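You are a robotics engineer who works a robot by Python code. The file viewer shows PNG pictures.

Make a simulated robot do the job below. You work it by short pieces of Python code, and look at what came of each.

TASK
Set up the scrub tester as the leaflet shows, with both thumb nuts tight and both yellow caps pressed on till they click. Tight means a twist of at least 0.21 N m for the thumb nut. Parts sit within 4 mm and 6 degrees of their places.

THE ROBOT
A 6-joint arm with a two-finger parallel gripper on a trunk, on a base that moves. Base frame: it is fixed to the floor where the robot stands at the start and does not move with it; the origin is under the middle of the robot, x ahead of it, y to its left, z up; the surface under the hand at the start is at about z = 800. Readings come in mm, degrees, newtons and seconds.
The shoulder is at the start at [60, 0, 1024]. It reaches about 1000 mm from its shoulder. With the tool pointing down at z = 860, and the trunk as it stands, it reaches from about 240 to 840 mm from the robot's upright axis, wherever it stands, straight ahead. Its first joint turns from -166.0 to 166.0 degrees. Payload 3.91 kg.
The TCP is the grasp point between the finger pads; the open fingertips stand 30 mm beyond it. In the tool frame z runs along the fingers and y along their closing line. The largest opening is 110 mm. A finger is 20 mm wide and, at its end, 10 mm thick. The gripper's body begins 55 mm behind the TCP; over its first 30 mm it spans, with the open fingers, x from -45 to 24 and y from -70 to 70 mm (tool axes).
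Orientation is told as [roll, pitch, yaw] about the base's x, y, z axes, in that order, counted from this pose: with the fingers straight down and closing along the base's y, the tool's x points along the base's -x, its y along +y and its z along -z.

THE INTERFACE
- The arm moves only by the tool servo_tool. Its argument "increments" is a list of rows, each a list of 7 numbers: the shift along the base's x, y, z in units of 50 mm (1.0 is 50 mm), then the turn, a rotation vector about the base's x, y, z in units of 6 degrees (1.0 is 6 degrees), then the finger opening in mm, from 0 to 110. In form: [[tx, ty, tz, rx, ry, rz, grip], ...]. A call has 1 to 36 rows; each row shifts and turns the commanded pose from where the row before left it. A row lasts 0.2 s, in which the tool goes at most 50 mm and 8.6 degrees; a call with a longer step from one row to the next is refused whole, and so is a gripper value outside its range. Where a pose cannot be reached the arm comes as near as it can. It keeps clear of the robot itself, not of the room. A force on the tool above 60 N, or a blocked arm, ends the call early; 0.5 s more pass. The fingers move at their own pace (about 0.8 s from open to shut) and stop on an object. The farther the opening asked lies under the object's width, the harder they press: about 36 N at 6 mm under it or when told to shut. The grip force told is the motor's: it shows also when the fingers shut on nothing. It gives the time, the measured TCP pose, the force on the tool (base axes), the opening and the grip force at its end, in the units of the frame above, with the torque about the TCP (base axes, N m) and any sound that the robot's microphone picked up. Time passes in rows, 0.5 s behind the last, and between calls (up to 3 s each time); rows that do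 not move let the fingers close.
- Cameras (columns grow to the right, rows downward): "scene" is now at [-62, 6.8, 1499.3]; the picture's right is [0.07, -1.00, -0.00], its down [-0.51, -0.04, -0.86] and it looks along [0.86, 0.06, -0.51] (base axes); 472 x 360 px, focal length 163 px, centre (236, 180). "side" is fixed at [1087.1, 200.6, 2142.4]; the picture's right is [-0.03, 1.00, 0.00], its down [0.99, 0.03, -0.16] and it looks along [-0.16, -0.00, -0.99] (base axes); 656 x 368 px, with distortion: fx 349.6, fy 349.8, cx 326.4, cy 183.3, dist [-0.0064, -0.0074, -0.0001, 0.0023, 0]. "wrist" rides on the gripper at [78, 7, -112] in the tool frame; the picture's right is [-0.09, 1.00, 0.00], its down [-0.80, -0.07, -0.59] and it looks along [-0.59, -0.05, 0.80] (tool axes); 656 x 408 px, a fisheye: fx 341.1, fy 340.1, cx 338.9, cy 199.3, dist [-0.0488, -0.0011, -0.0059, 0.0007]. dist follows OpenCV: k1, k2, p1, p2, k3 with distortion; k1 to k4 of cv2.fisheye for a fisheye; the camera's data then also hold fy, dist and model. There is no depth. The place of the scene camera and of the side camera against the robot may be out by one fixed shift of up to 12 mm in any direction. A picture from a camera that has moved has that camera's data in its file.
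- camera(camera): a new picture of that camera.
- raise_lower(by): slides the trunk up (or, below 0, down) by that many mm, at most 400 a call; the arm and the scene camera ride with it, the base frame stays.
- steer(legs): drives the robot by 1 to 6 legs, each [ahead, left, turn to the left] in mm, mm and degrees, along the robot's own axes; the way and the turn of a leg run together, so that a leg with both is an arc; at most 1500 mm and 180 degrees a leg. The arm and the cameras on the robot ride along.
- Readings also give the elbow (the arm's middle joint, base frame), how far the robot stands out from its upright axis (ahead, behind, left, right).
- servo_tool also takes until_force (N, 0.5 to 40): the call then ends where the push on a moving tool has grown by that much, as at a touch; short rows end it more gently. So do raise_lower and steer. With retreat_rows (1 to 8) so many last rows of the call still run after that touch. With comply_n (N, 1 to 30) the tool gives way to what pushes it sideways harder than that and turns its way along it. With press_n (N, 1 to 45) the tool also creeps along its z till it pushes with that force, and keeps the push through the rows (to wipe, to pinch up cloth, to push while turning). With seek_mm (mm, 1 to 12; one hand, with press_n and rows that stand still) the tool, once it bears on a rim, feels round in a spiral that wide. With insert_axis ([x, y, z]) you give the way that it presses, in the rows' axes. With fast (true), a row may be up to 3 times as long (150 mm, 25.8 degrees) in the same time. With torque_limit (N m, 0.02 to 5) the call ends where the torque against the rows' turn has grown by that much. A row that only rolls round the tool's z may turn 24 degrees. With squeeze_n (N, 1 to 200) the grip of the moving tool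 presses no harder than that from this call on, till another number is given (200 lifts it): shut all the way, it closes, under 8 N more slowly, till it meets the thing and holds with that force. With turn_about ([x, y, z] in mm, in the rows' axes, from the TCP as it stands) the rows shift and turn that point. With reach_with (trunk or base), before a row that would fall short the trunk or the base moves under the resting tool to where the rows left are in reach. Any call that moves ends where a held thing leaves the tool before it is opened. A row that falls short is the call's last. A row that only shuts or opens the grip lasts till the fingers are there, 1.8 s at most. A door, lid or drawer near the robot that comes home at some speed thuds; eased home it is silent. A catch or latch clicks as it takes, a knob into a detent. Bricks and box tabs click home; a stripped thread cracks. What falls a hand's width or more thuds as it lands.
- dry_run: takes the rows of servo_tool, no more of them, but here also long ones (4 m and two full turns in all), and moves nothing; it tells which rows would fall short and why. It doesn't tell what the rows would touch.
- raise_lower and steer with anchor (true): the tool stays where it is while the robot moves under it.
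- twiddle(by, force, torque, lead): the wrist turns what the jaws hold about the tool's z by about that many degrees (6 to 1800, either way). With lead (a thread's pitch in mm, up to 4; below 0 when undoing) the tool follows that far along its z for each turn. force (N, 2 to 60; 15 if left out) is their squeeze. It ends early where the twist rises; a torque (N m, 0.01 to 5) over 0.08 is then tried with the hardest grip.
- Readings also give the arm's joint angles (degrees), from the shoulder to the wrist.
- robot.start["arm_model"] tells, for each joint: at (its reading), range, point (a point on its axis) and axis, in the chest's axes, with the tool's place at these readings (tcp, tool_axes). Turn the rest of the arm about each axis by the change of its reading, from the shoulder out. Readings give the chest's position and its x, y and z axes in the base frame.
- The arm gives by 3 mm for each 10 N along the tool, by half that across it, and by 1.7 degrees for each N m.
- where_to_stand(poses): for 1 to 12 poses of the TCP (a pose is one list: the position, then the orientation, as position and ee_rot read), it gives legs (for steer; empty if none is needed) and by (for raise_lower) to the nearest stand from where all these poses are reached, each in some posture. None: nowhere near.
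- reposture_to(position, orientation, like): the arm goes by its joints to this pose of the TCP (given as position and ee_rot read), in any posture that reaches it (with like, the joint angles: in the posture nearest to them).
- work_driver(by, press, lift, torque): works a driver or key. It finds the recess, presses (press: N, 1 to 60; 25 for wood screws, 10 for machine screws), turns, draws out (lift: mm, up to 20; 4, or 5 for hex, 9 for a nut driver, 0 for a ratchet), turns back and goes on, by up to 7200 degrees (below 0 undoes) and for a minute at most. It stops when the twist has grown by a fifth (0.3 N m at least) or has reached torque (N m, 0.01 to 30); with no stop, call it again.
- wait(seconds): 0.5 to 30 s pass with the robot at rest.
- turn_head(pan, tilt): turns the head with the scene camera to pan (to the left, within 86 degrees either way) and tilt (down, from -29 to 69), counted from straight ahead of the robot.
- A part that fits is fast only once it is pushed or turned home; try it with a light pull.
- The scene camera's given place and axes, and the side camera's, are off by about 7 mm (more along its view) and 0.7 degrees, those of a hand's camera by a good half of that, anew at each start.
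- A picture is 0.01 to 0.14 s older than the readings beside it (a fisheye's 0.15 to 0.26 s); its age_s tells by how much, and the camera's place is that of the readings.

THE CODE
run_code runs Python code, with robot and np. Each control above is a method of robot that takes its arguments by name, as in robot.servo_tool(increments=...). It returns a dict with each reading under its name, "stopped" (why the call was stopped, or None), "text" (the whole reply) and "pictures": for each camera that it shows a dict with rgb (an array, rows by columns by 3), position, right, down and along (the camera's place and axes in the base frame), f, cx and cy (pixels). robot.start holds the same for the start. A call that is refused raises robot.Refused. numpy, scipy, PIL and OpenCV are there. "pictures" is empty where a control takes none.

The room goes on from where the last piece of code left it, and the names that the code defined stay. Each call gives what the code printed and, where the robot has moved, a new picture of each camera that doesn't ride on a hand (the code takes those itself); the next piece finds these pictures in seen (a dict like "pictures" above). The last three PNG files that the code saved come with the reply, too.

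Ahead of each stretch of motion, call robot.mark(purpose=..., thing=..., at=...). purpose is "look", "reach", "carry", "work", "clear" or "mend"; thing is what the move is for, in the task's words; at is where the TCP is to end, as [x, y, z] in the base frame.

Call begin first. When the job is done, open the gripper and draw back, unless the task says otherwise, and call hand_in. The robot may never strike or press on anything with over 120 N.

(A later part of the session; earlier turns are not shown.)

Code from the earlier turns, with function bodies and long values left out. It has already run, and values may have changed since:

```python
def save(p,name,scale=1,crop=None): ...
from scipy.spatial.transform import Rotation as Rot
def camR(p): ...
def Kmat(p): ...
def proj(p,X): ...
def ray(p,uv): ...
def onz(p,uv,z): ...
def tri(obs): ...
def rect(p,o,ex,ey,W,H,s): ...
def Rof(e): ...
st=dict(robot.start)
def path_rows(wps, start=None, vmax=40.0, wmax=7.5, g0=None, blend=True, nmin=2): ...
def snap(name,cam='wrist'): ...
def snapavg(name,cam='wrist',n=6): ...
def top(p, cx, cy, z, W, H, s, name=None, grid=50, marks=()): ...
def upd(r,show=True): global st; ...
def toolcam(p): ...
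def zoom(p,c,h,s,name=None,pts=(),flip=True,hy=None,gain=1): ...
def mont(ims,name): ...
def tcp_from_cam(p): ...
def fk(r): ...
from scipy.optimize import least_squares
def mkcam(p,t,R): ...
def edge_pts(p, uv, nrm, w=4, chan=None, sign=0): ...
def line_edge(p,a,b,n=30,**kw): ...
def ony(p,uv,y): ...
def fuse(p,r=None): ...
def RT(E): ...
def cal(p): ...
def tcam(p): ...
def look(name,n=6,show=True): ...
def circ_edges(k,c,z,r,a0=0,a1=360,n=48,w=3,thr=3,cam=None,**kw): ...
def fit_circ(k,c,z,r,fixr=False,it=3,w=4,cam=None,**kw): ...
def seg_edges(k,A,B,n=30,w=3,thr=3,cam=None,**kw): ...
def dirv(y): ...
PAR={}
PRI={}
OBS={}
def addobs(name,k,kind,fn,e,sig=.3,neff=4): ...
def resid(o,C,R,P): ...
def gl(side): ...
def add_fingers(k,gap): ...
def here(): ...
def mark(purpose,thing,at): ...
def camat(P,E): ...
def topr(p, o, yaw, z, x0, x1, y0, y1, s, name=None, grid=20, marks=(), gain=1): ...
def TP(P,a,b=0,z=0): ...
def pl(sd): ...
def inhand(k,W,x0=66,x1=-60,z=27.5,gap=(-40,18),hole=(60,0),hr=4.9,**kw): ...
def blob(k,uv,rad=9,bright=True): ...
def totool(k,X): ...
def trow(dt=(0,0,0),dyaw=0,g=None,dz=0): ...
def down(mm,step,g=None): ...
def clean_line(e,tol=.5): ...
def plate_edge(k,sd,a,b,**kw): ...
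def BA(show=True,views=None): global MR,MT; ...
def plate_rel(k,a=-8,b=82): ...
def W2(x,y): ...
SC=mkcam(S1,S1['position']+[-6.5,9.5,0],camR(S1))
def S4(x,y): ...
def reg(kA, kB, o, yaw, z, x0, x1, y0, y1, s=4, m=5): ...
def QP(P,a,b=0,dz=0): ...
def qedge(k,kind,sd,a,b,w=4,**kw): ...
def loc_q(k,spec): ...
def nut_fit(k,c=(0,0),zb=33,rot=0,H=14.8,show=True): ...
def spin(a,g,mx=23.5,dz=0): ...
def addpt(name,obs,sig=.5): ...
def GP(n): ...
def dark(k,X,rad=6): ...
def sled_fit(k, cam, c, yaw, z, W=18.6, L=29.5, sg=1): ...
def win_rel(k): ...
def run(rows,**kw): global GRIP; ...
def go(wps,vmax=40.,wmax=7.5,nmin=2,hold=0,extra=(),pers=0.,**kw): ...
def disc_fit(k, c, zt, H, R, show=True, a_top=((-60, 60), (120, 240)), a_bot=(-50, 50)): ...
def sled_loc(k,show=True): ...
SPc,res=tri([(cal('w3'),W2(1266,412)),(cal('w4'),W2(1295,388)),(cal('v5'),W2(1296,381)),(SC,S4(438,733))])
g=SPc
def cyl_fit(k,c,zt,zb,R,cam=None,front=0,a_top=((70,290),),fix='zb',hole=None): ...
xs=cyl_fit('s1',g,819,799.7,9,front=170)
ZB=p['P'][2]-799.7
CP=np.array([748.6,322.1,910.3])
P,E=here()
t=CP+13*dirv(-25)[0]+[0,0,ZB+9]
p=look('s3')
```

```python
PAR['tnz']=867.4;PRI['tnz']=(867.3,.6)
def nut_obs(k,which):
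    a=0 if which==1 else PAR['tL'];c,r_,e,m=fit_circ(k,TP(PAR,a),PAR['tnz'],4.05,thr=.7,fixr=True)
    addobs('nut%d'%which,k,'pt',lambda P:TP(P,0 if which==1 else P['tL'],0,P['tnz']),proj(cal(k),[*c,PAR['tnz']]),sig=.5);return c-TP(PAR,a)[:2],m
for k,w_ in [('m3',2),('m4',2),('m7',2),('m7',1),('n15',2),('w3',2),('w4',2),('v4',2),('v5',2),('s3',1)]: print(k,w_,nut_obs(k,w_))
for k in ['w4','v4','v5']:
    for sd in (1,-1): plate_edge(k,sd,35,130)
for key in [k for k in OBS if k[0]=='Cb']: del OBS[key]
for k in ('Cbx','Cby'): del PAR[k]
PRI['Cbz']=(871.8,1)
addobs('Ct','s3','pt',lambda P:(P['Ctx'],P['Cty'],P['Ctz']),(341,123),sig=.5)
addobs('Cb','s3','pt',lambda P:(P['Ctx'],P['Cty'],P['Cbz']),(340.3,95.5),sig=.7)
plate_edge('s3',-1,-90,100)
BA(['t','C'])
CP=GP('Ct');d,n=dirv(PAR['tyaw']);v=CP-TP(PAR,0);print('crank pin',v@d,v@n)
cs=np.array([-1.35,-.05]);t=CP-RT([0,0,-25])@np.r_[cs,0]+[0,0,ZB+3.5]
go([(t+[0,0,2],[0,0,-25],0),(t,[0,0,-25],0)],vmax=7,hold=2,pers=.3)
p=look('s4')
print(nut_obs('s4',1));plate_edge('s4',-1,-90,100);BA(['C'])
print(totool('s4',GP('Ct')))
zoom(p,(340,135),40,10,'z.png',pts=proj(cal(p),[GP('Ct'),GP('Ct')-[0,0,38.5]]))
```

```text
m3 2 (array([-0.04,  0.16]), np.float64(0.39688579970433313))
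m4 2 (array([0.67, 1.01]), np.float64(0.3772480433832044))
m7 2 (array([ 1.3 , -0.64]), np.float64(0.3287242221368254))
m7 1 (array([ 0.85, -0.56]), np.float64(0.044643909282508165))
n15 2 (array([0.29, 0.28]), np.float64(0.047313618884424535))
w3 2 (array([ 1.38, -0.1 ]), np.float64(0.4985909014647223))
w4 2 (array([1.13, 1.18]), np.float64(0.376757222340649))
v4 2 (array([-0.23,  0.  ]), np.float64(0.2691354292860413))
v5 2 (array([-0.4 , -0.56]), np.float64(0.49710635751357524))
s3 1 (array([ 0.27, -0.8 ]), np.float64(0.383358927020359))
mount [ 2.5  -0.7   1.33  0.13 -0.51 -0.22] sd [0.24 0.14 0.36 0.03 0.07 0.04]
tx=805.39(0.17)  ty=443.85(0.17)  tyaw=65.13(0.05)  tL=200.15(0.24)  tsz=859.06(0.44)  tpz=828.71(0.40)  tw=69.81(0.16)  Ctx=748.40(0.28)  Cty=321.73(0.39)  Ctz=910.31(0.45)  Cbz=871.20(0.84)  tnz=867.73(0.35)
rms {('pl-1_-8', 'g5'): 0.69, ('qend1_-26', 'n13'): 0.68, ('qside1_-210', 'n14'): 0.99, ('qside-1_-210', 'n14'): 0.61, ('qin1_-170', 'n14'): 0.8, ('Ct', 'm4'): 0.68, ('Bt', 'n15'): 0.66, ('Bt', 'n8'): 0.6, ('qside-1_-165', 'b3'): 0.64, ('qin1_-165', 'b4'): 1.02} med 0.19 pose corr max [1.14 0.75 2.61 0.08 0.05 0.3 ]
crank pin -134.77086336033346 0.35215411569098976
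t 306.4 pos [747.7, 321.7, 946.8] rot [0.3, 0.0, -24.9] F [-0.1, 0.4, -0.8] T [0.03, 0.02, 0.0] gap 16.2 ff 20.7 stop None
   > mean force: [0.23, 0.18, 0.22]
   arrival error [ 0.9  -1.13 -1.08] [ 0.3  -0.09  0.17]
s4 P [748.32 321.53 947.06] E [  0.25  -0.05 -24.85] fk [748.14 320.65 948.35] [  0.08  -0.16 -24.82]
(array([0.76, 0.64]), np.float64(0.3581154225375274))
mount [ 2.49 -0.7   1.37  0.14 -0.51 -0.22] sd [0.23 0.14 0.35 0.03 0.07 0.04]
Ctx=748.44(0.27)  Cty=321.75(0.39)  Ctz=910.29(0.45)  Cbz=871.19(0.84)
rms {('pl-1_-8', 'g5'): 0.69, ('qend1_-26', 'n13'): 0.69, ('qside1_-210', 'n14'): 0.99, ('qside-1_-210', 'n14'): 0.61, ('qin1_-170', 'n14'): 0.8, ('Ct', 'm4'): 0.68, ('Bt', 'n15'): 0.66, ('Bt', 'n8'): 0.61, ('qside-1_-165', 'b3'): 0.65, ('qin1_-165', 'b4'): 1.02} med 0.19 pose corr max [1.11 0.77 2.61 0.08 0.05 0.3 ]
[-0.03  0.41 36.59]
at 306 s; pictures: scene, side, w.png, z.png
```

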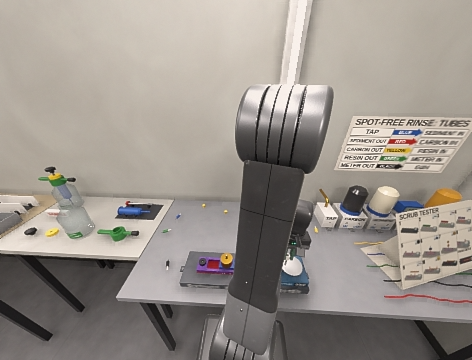

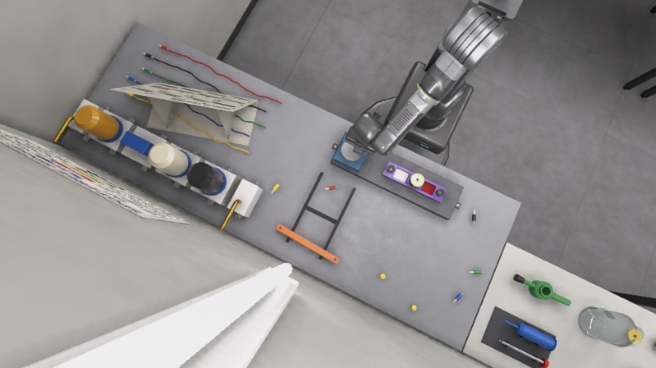

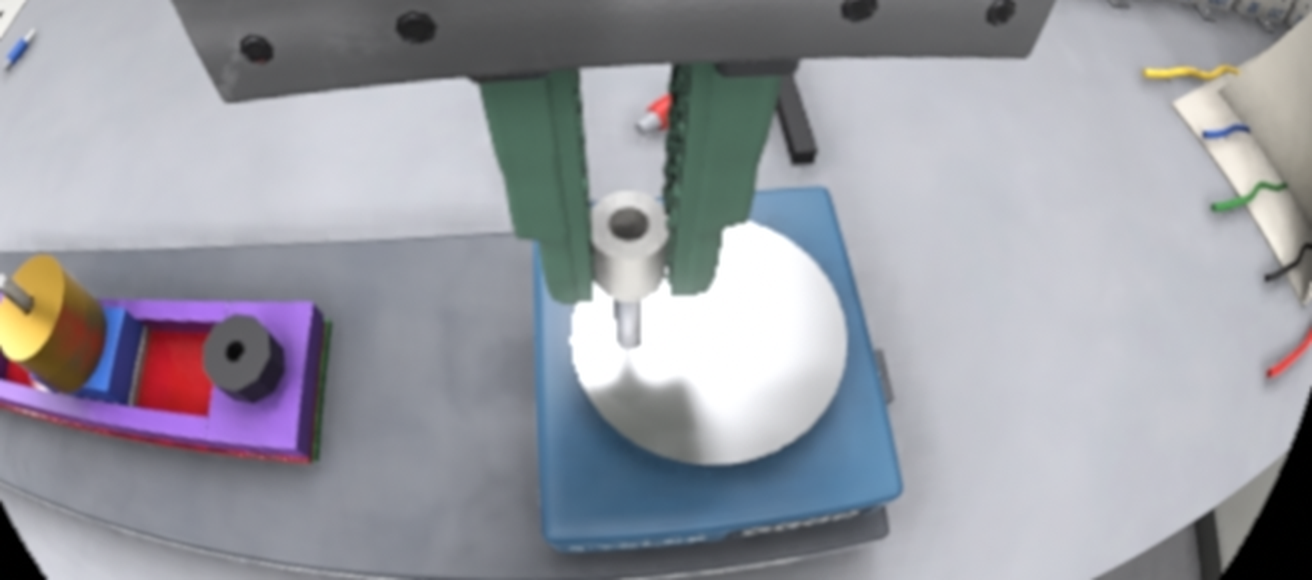

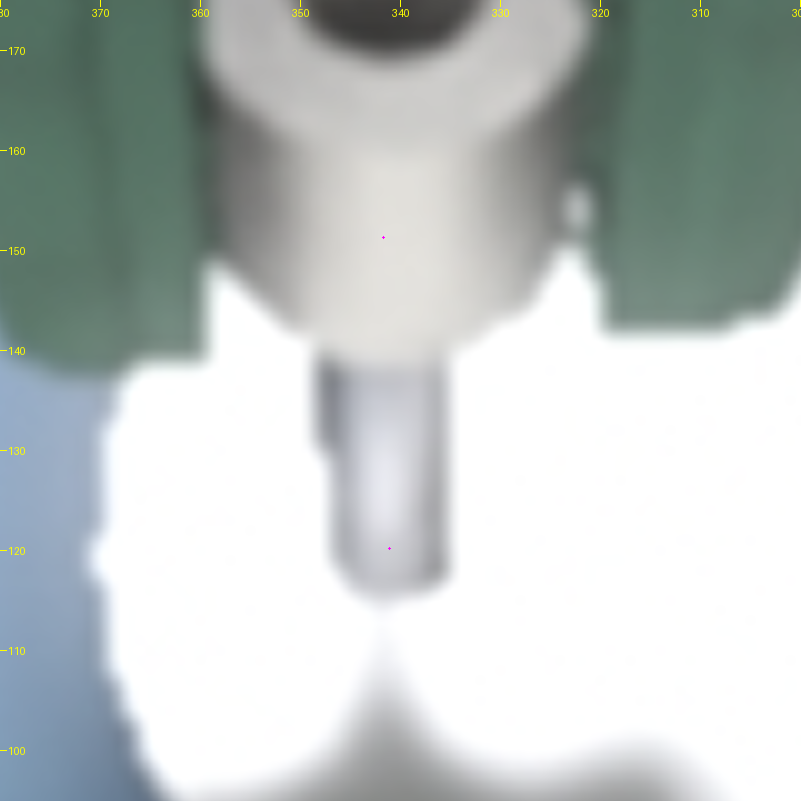

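```python
run([trow((1.15,.35,0),dz=-.3),[0]*7]+down(7,1.2)+down(28,4.6)+down(9,1.2),until_force=4)
p=look('s5');print(p['P'][2]-ZB)
print(fit_circ('s5',(0,0),ZB-19.5,4.4,cam=tcam('s5'))[:2])
print(nut_obs('s5',1));plate_edge('s5',-1,-90,100);BA(['C'])
print(totool('s5',GP('Ct')))
zoom(p,(340,155),50,8,'z.png',pts=proj(cal(p),[GP('Ct'),GP('Ct')-[0,0,38.5]]))
```

```text
t 309.0 pos [747.5, 323.0, 938.2] rot [0.2, -0.1, -24.9] F [0.9, -2.1, 0.4] T [-0.07, -0.04, -0.04] gap 16.2 ff 21.1 stop stopped in row 10: the force on the tool changed by as much as was asked; the commanded pose now lies on the row's line, as far along as the tool got
   > stopped in row 10: the force on the tool changed by as much as was asked; the commanded pose now lies on the row's line, as far along as the tool got
s5 P [747.61 323.17 938.04] E [  0.15  -0.16 -24.86] fk [748.23 322.06 939.33] [  0.06  -0.24 -24.93]
903.7999469629135
(array([-1.29, -0.1 ]), np.float64(4.365061124115746))
(array([-0.57,  0.83]), np.float64(0.28362025618243525))
mount [ 2.47 -0.69  1.4   0.14 -0.52 -0.21] sd [0.23 0.14 0.35 0.03 0.06 0.04]
Ctx=748.43(0.27)  Cty=321.79(0.39)  Ctz=910.26(0.45)  Cbz=871.18(0.84)
rms {('pl-1_-8', 'g5'): 0.69, ('qend1_-26', 'n13'): 0.69, ('qside1_-210', 'n14'): 0.99, ('qside-1_-210', 'n14'): 0.61, ('qin1_-170', 'n14'): 0.8, ('Ct', 'm4'): 0.68, ('Bt', 'n15'): 0.65, ('Bt', 'n8'): 0.62, ('qside-1_-165', 'b3'): 0.65, ('qin1_-165', 'b4'): 1.02} med 0.19 pose corr max [1.13 0.81 2.61 0.08 0.05 0.3 ]
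[-0.74 -0.68 27.82]
at 309 s; pictures: scene, side, w.png, z.png
```

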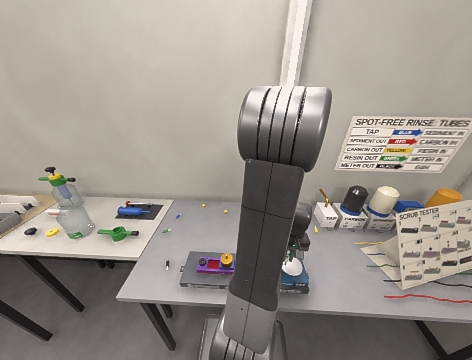

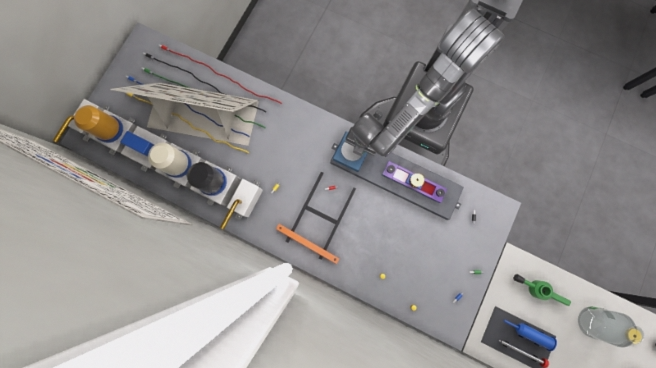

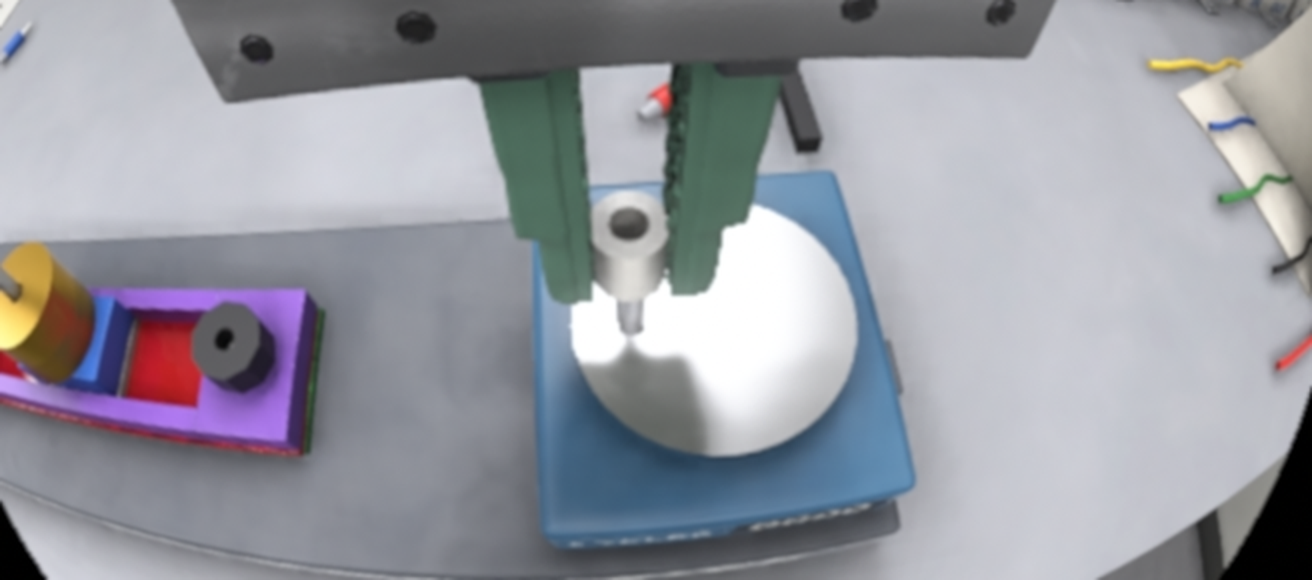

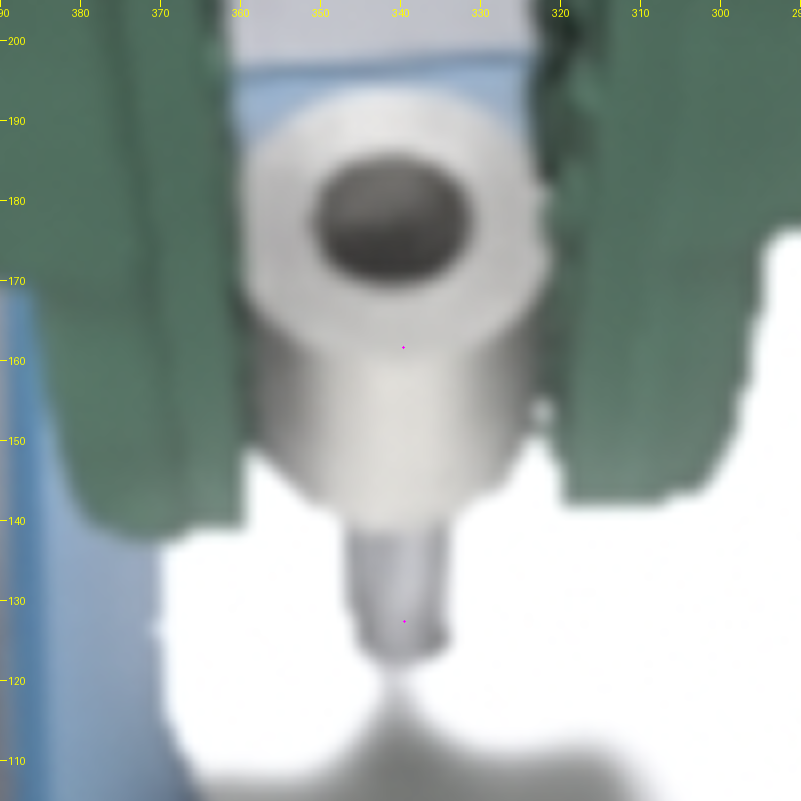

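```python
run([[.1/50,-.9/50,-2/50,0,0,0,0]]+down(26,4.4)+down(9,1.2),until_force=6)
p=look('s6');print(p['P'][2]-ZB)
print(fit_circ('s6',(0,0),ZB-19.5,4.4,cam=tcam('s6'))[:2])
print(nut_obs('s6',1));plate_edge('s6',-1,-90,60)
# link holes from all views so far
def hole_obs(name,k,c,z,r,zname=None,sig=.4,**kw):
    c,r_,e,m=fit_circ(k,c,z,r,**kw);addobs(name,k,'pt',lambda P:(P[name+'x'],P[name+'y'],P[zname or name+'z']),proj(cal(k),[*c,z]),sig=sig);print(name,k,c,round(r_,2),round(m,2))
d,n=dirv(62);Lc=np.array([1090,135,816])
PAR.update(Lax=1036,Lay=34,Laz=818.7,Lbx=1147,Lby=243)
for k,a,b in [('g4',-116.3,.3),('r1',-121,-1),('r3',-120.5,.5)]: addobs('La',k,'pt',lambda P:(P['Lax'],P['Lay'],P['Laz']),proj(cal(k),Lc+a*d+b*n),sig=.7)
for k,a,b in [('m1',126.5,-.7),('m2',129,-1.7)]: addobs('Lb',k,'pt',lambda P:(P['Lbx'],P['Lby'],P['Laz']),proj(cal(k),Lc+a*d+b*n),sig=.7)
for k in ['s1','s2']: hole_obs('Lb',k,[1147,243],818.7,4.8,'Laz',chan=[1,0,-.5])
addobs('La','v1','pt',lambda P:(P['Lax'],P['Lay'],P['Laz']),W2(1289,95),sig=1)
BA(['C','L','t'])
LA=GP('La');LB=np.array([PAR['Lbx'],PAR['Lby'],PAR['Laz']]);print(np.linalg.norm(LB-LA),np.degrees(np.arctan2(*(LA-LB)[[1,0]])))
```

```text
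t 311.0 pos [748.5, 321.5, 914.9] rot [0.3, 0.0, -24.8] F [2.6, 0.5, -1.0] T [-0.04, -0.02, -0.01] gap 16.2 ff 20.9 stop stopped in row 7: the force on the tool changed by as much as was asked; the commanded pose now lies on the row's line, as far along as the tool got
   > stopped in row 7: the force on the tool changed by as much as was asked; the commanded pose now lies on the row's line, as far along as the tool got
s6 P [748.61 321.37 915.51] E [  0.29  -0.12 -24.81] fk [748.39 320.96 916.83] [  0.08  -0.25 -24.82]
881.2646172987878
(array([-1.34, -0.09]), np.float64(4.593120351401222))
(array([1.5, 0.4]), np.float64(0.2370977575310369))
Lb s1 [1144.14  241.95] 4.84 0.03
Lb s2 [1144.29  243.04] 4.78 0.03
mount [ 2.48 -0.66  1.46  0.15 -0.52 -0.21] sd [0.23 0.13 0.35 0.03 0.06 0.04]
tx=805.46(0.16)  ty=443.93(0.15)  tyaw=65.13(0.05)  tL=200.02(0.22)  tsz=859.02(0.43)  tpz=828.73(0.39)  tw=69.77(0.16)  Ctx=748.46(0.27)  Cty=321.79(0.39)  Ctz=910.26(0.44)  Cbz=871.18(0.84)  tnz=867.81(0.34)  Lax=1033.07(0.78)  Lay=36.12(1.12)  Laz=819.44(0.61)  Lbx=1143.68(0.49)  Lby=243.21(0.41)
rms {('pl-1_-8', 'g5'): 0.68, ('qend1_-26', 'n13'): 0.69, ('qside1_-210', 'n14'): 0.99, ('qside-1_-210', 'n14'): 0.62, ('qin1_-170', 'n14'): 0.8, ('Ct', 'm4'): 0.69, ('Bt', 'n15'): 0.64, ('Bt', 'n8'): 0.6, ('qside-1_-165', 'b3'): 0.65, ('qin1_-165', 'b4'): 1.02} med 0.2 pose corr max [1.09 0.82 2.62 0.08 0.06 0.3 ]
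234.77823681203506 -118.10834054611435
at 311 s; pictures: scene, side, w.png
```

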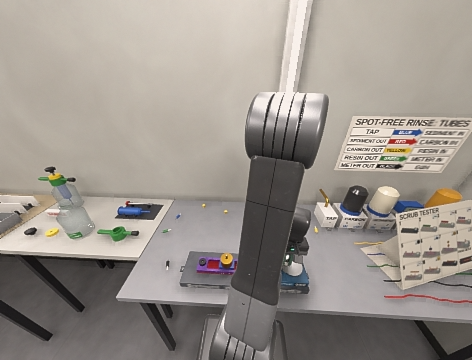

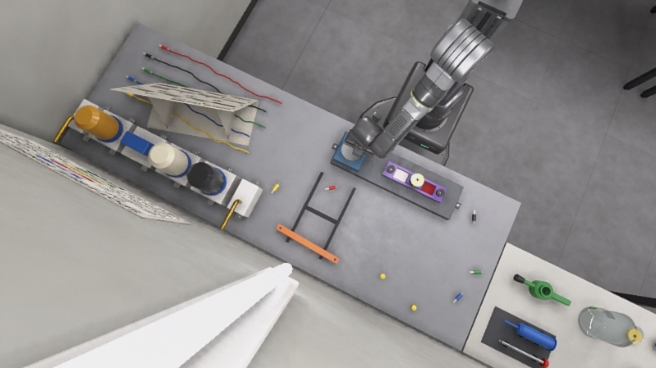

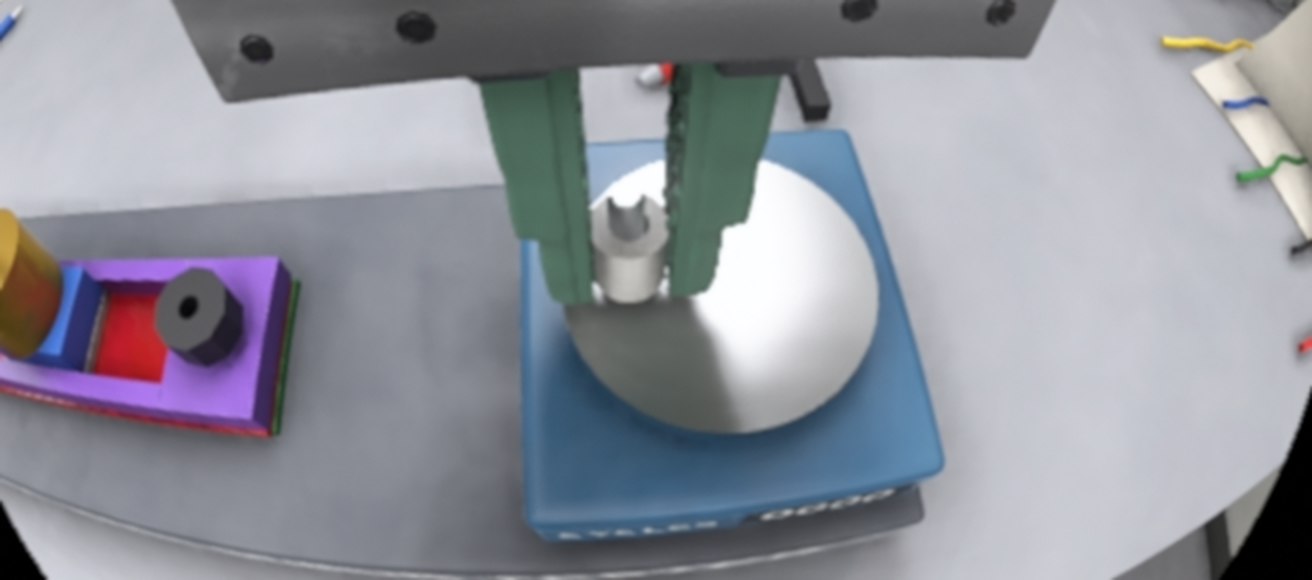

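```python
run([[.7/50,.1/50,-1.5/50,0,0,0,0]]+down(5,2.5)+down(8,1.2),until_force=8)
p=look('s7');print(p['P'][2]-ZB)
gl_=LB+60*dirv(-118.1)[0];print(gl_)
for P,E in [([1040,215,965],[0,0,-60]),([1070,200,965],[0,0,-75]),([1090,195,965],[0,0,-90]),([1070,160,965],[0,0,-70]),([1090,170,965],[0,0,-100]),([1105,180,970],[0,0,-112]),([1110,185,975],[0,0,-116])]:
    print(P,E,np.round(proj(camat(P,E),[LA,LB])).tolist())
```

```text
t 313.7 pos [748.2, 322.8, 905.0] rot [0.3, 0.0, -24.9] F [0.7, 0.5, 1.9] T [0.02, -0.01, 0.0] gap 16.2 ff 21.2 stop stopped in row 10: the force on the tool changed by as much as was asked; the commanded pose now lies on the row's line, as far along as the tool got
   > stopped in row 10: the force on the tool changed by as much as was asked; the commanded pose now lies on the row's line, as far along as the tool got
s7 P [748.25 322.02 904.92] E [  0.28  -0.1  -24.87] fk [748.52 321.37 906.96] [  0.11  -0.17 -24.93]
870.6787296421443
[1115.42  190.28  819.44]
[1040, 215, 965] [0, 0, -60] [[262.0, 235.0], [466.0, 111.0]]
[1070, 200, 965] [0, 0, -75] [[277.0, 232.0], [444.0, 54.0]]
[1090, 195, 965] [0, 0, -90] [[298.0, 238.0], [407.0, 23.0]]
[1070, 160, 965] [0, 0, -70] [[269.0, 198.0], [462.0, 19.0]]
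[1090, 170, 965] [0, 0, -100] [[319.0, 225.0], [387.0, -18.0]]
[1105, 180, 970] [0, 0, -112] [[341.0, 234.0], [349.0, -6.0]]
[1110, 185, 975] [0, 0, -116] [[350.0, 235.0], [339.0, 1.0]]
at 314 s; pictures: scene, side, w.png
```

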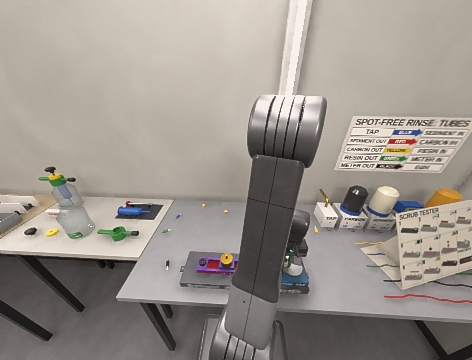

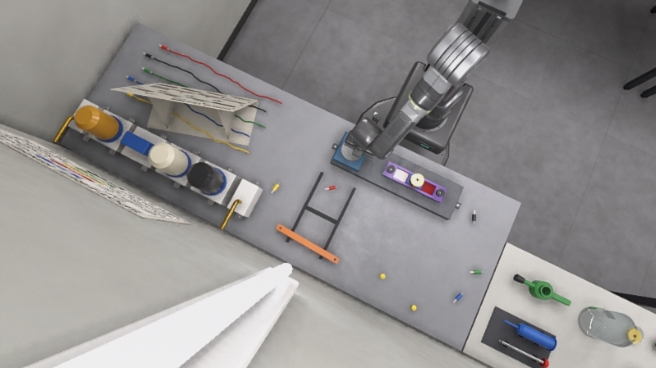

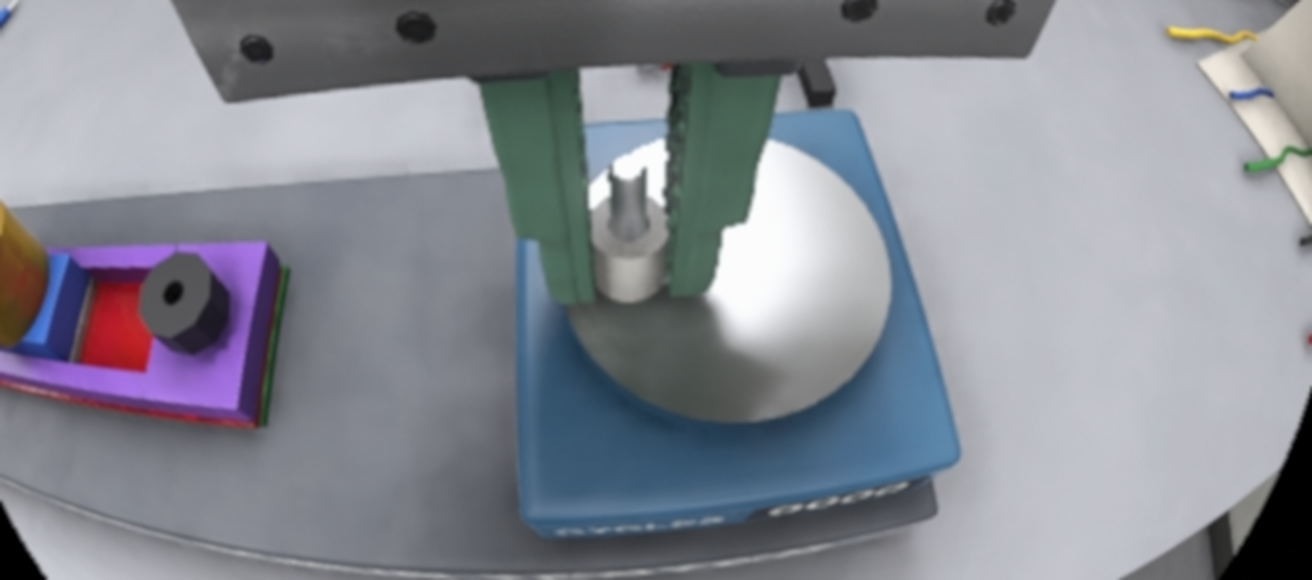

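```python
Wl=onz(cal('s1'),[W2(900,106),W2(1100,142),W2(1290,192)],800);nw=dirv(-25)[0];print('wall gap',(Wl-gl_)@nw)
assert ((Wl-gl_)@nw).min()>85
P,E=here()
mark('clear','white spacer',P+[0,0,50])
run([[0,0,0,0,0,0,26],[0,0,0,0,0,0,30]])
mark('reach','orange link',[gl_[0],gl_[1],842])
go([(P+[0,0,50],[0,0,-27],36),(P+[50,-20,60],[0,0,-37],44),([1092,198,962],[0,0,-97],44)],hold=2)
p=look('l1')
hole_obs('La','l1',LA,LA[2],4.8,chan=[1,0,-.5]);hole_obs('Lb','l1',LB,LA[2],4.8,'Laz',chan=[1,0,-.5])
mont([zoom(p,proj(cal(p),X),20,12) for X in (LA,LB)],'z.png')
```

```text
wall gap [90.06 92.84 93.74]
t 315.1 pos [747.4, 322.0, 905.5] rot [-0.1, 0.0, -24.9] F [-0.4, -0.9, 0.1] T [0.02, 0.01, 0.04] gap 30.1 ff 0.0 stop None
   > mean force: [0.3, 0.11, 0.56]
t 318.6 pos [1093.7, 199.3, 963.5] rot [-0.5, 0.1, -96.9] F [-0.7, -0.2, -0.4] T [0.01, 0.0, 0.01] gap 43.8 ff 0.1 stop None
   > mean force: [0.26, -0.39, -0.09]
   arrival error [1.34 0.54 0.8 ] [-0.56  0.15  0.03]
l1 P [1093.34  198.54  962.8 ] E [ -0.56   0.15 -96.97] fk [1092.83  198.76  963.36] [ -0.65   0.16 -97.05]
La l1 [1033.86   36.97] 4.0 0.16
Lb l1 [1143.84  243.81] 4.4 0.07
at 319 s; pictures: scene, side, w.png, z.png
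```

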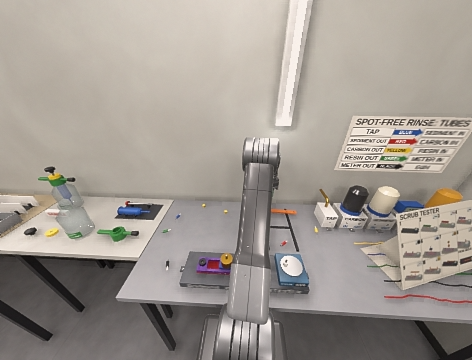

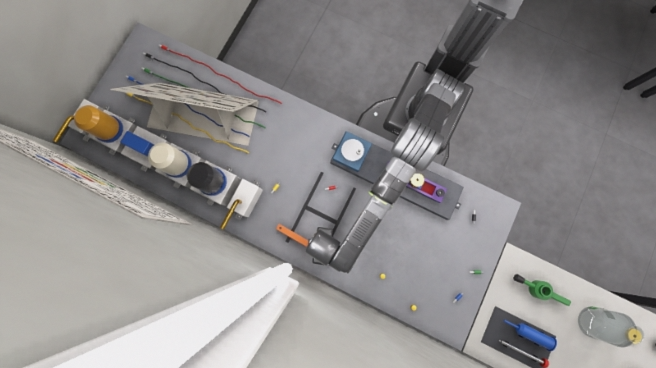

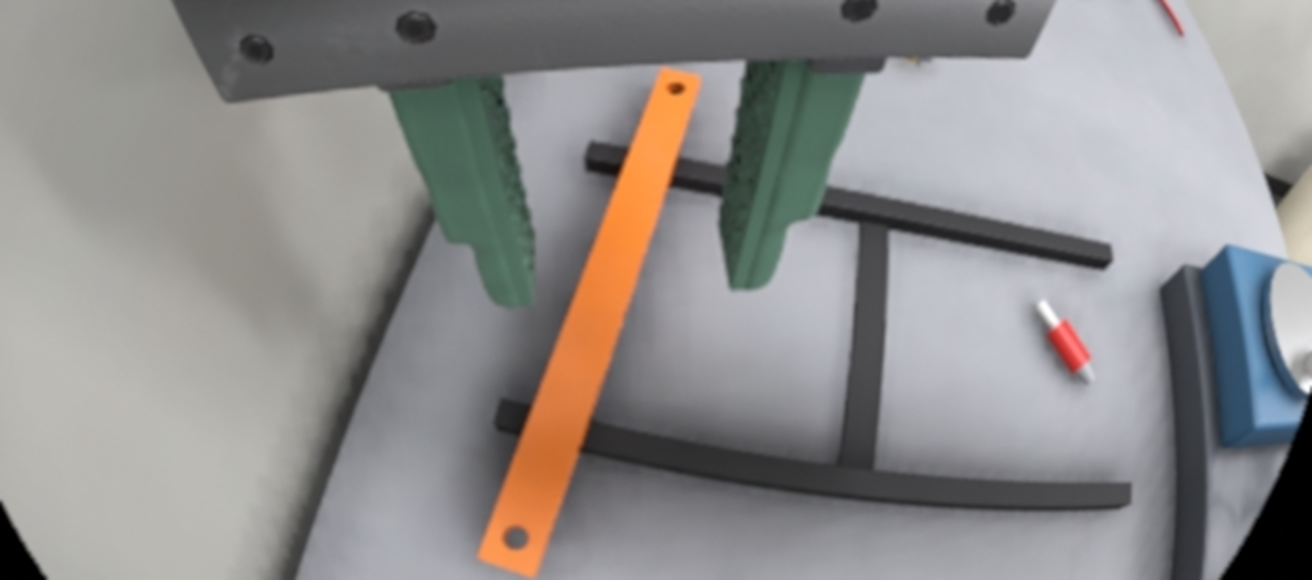

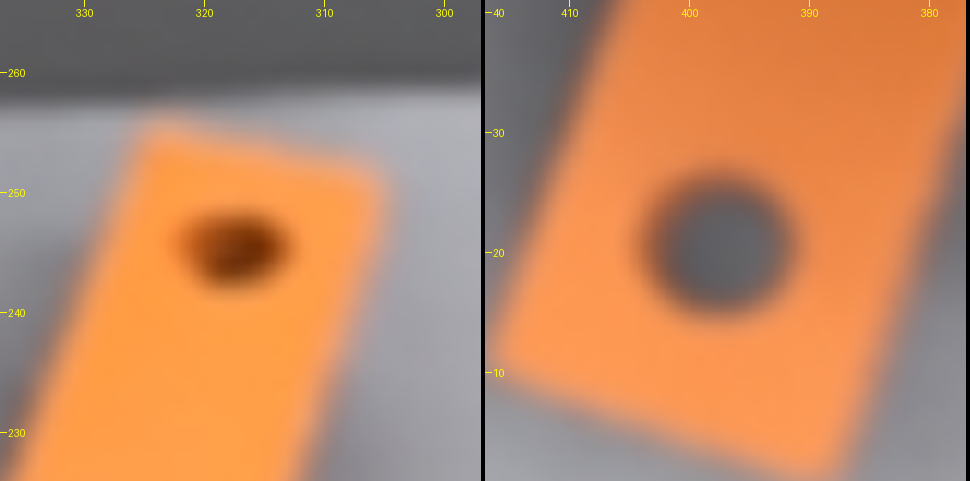

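```python
addobs('La','l1','pt',lambda P:(P['Lax'],P['Lay'],P['Laz']),(317.4,245.1),sig=.3)
BA(['L'])
LA=GP('La');LB=np.array([PAR['Lbx'],PAR['Lby'],PAR['Laz']]);LL=np.linalg.norm(LB-LA);ly=np.degrees(np.arctan2(*(LA-LB)[[1,0]]));print(LL,ly)
gl_=LB+63.5*dirv(ly)[0]
go([([gl_[0],gl_[1],905],[0,0,ly],36),([gl_[0],gl_[1],860],[0,0,ly],36)],hold=1)
p=look('l2')
hole_obs('Lb','l2',LB,LA[2],4.8,'Laz',chan=[1,0,-.5])
topr(cal(p),LB,ly,LA[2],-20,140,-50,50,5,'z.png',grid=10)
```

```text
mount [ 2.47 -0.68  1.51  0.15 -0.53 -0.22] sd [0.22 0.13 0.35 0.03 0.06 0.04]
Lax=1033.51(0.50)  Lay=36.30(0.75)  Laz=819.37(0.59)  Lbx=1143.71(0.40)  Lby=243.31(0.34)
rms {('pl-1_-8', 'g5'): 0.68, ('qend1_-26', 'n13'): 0.69, ('qside1_-210', 'n14'): 0.99, ('qside-1_-210', 'n14'): 0.62, ('qin1_-170', 'n14'): 0.8, ('Ct', 'm4'): 0.69, ('Bt', 'n15'): 0.64, ('Bt', 'n8'): 0.6, ('qside-1_-165', 'b3'): 0.66, ('qin1_-165', 'b4'): 1.02} med 0.19 pose corr max [1.09 0.84 2.62 0.08 0.06 0.3 ]
234.5097542801527 -118.02677337028659
t 320.4 pos [1112.6, 186.7, 861.9] rot [-0.2, 0.2, -118.1] F [0.0, 0.1, -0.2] T [0.0, 0.0, 0.02] gap 36.6 ff 0.0 stop None
   arrival error [-2.11 -0.51  2.33] [-0.24  0.24 -0.06]
l2 P [1111.75  186.75  862.33] E [  -0.24    0.24 -118.08] fk [1111.91  187.08  862.23] [  -0.26    0.17 -118.16]
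Lb l2 [1142.65  243.01] 4.75 0.05
at 320 s; pictures: scene, side, w.png, z.png
```

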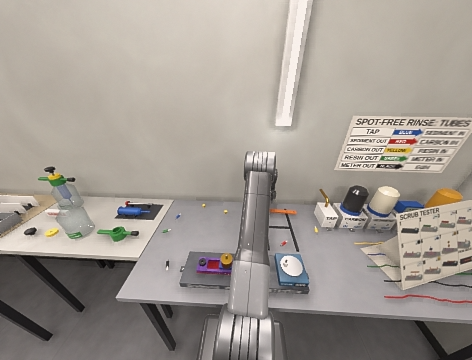

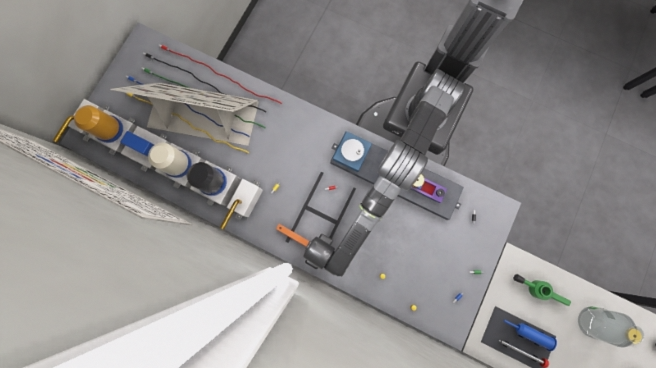

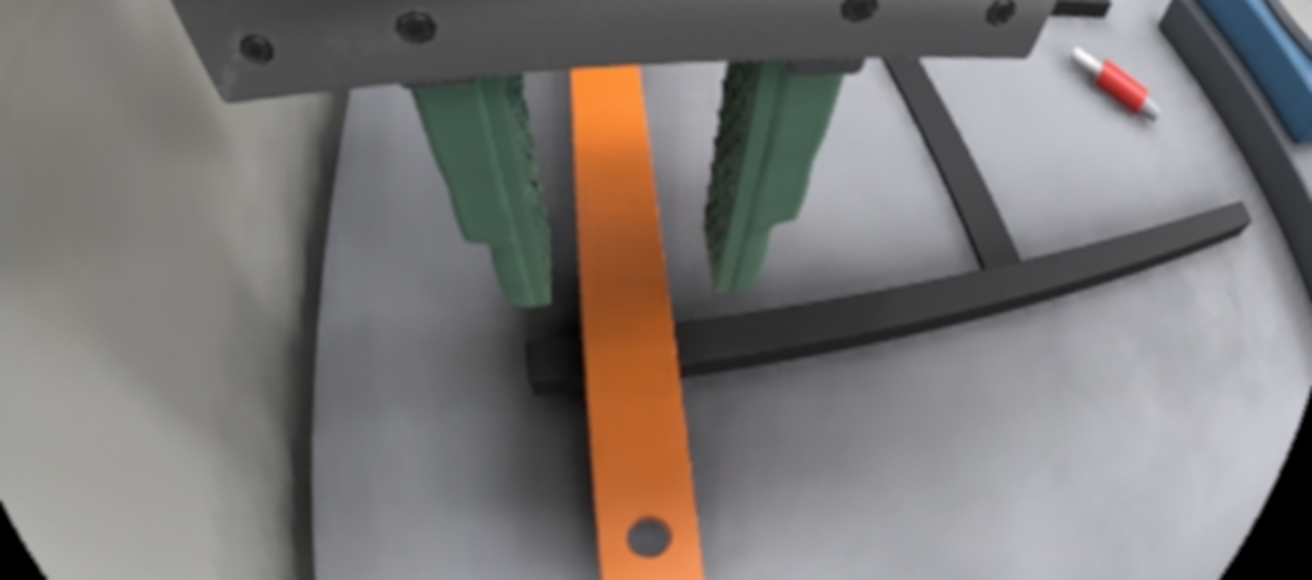

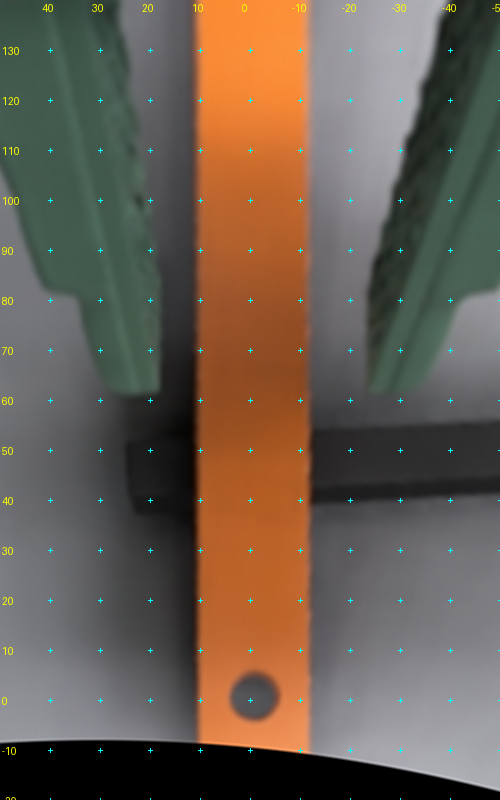

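```python
gl_=np.array([1143,243.1,0])+63.5*dirv(ly)[0]
go([([gl_[0],gl_[1],843.5],[0,0,ly],31)],vmax=5,pers=.5,until_force=4)
run([[0,0,0,0,0,0,0]],squeeze_n=45)
p=look('l3');ZT=p['P'][2]-LA[2];print(ZT)
def link_fit(k,zt,hx=63.5):
    q=tcam(k);o=[]
    for sd in (1,-1):
        e=np.r_[seg_edges(k,[70,sd*11,zt],[16,sd*11,zt],30,cam=q,w=4,chan=[1,0,-1]),seg_edges(k,[-25,sd*11,zt],[-58,sd*11,zt],20,cam=q,w=4,chan=[1,0,-1])]
        X=onz(q,clean_line(e,.6),zt);o.append(np.polyfit(X[:,0],X[:,1],1)*[57.3,1])
    c,r_,e,m=fit_circ(k,(hx,0),zt,4.8,cam=q,chan=[1,0,-1])
    print(k,'axis slope,y',np.mean(o,0),'width',o[0][1]-o[1][1],'taper',o[0][0]-o[1][0],'hole',c,round(r_,2),round(m,2));return np.mean(o,0),c
ax,hc=link_fit('l3',ZT)
```

```text
t 322.2 pos [1113.8, 186.5, 841.6] rot [0.1, -0.2, -118.1] F [0.1, 0.2, 0.9] T [-0.01, 0.0, 0.02] gap 30.7 ff 0.1 stop None
   arrival error [-0.38 -0.43 -1.07] [ 0.01 -0.09 -0.1 ]
t 323.0 pos [1113.6, 186.2, 841.9] rot [0.0, -0.1, -118.1] F [-0.6, -0.4, 0.0] T [0.06, -0.03, 0.02] gap 21.5 ff 36.2 stop None
   > mean force: [0.08, 0.15, 0.14]
l3 P [1113.24  186.48  841.99] E [   0.01   -0.12 -118.11] fk [1112.93  187.66  843.61] [   0.02   -0.21 -118.09]
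22.624299078227295
l3 axis slope,y [-0.38  0.02] width 21.956987471490386 taper 0.13267368341316987 hole [64.28 -0.49] 4.64 0.04
at 323 s; pictures: scene, side, w.png
```

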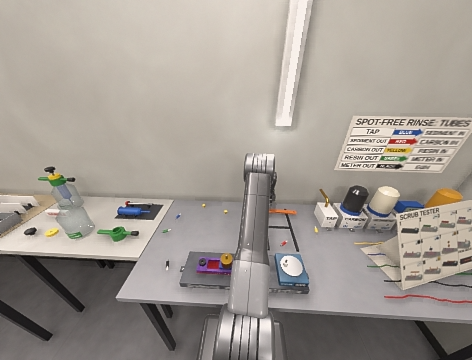

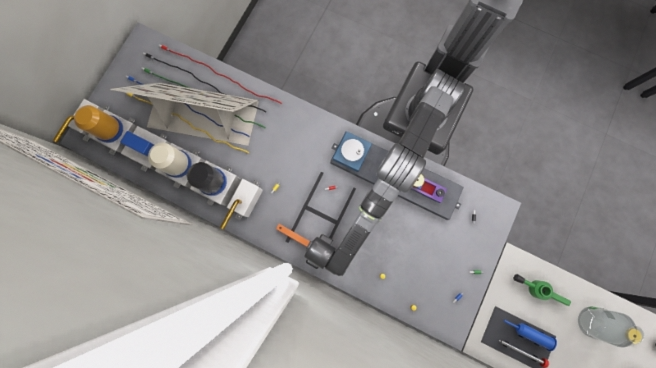

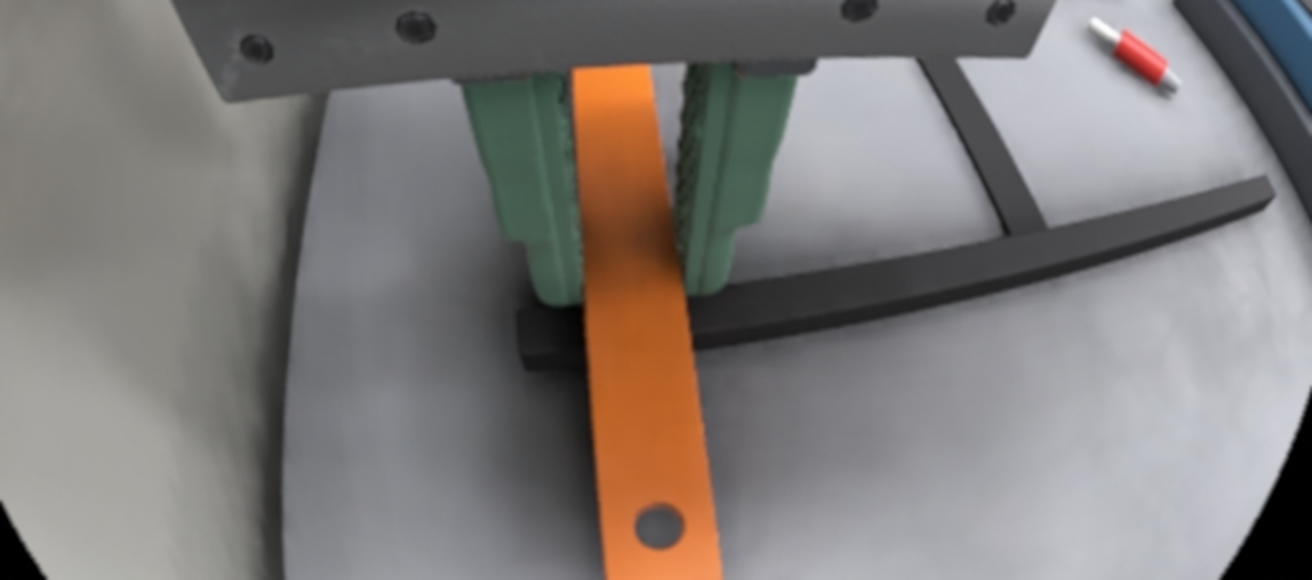

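```python
PIN=np.array([848.6,533.8,910.2]);CP=GP('Ct');py=np.degrees(np.arctan2(*(CP-PIN)[[1,0]]));print(py,np.linalg.norm(CP-PIN))
def tiltE(yaw,a): return (Rot.from_rotvec(a*np.array([-.907,.42,0]),degrees=True)*Rof([0,0,yaw])).as_euler('xyz',degrees=True)
Et=tiltE(py+ax[0],.8);t=PIN+[0,0,5.5]-RT(Et)@np.r_[hc,ZT+8];print(t,Et)
P,E=here()
mark('carry','orange link',[t[0],t[1],922])
go([(P+[-2,1,45],[0,0,ly],0),([1000,300,962],[0,0,-117],0),(t+[14,-14,20],Et,0),(t+[0,0,6],Et,0),(t,Et,0)],vmax=34,hold=2)
p=look('l4')
ax,hc=link_fit('l4',ZT)
S=snapavg('Sx','side',6)
mont([zoom(p,(326,26),25,12,pts=proj(cal(p),PIN)),zoom(S,(385,165),45,7,flip=False)],'z.png')
```

```text
-115.27445053009717 234.45047858247523
[821.4  476.04 947.22] [   0.01   -0.8  -115.66]
t 327.4 pos [819.0, 476.5, 946.6] rot [-0.2, -1.0, -115.6] F [-0.4, -0.2, -1.9] T [0.06, -0.06, 0.0] gap 21.5 ff 36.0 stop None
   > mean force: [0.09, -0.04, -1.49]
   arrival error [-1.83  0.18 -0.23] [-0.22 -0.15  0.07]
l4 P [819.56 476.22 946.99] E [  -0.21   -0.95 -115.59] fk [819.57 478.22 947.17] [  -0.24   -0.89 -115.66]
l4 axis slope,y [-0.28  0.07] width 22.075446034709906 taper -0.25937969142987244 hole [64.81  0.01] 4.12 0.16
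at 327 s; pictures: scene, side, w.png, z.png
```

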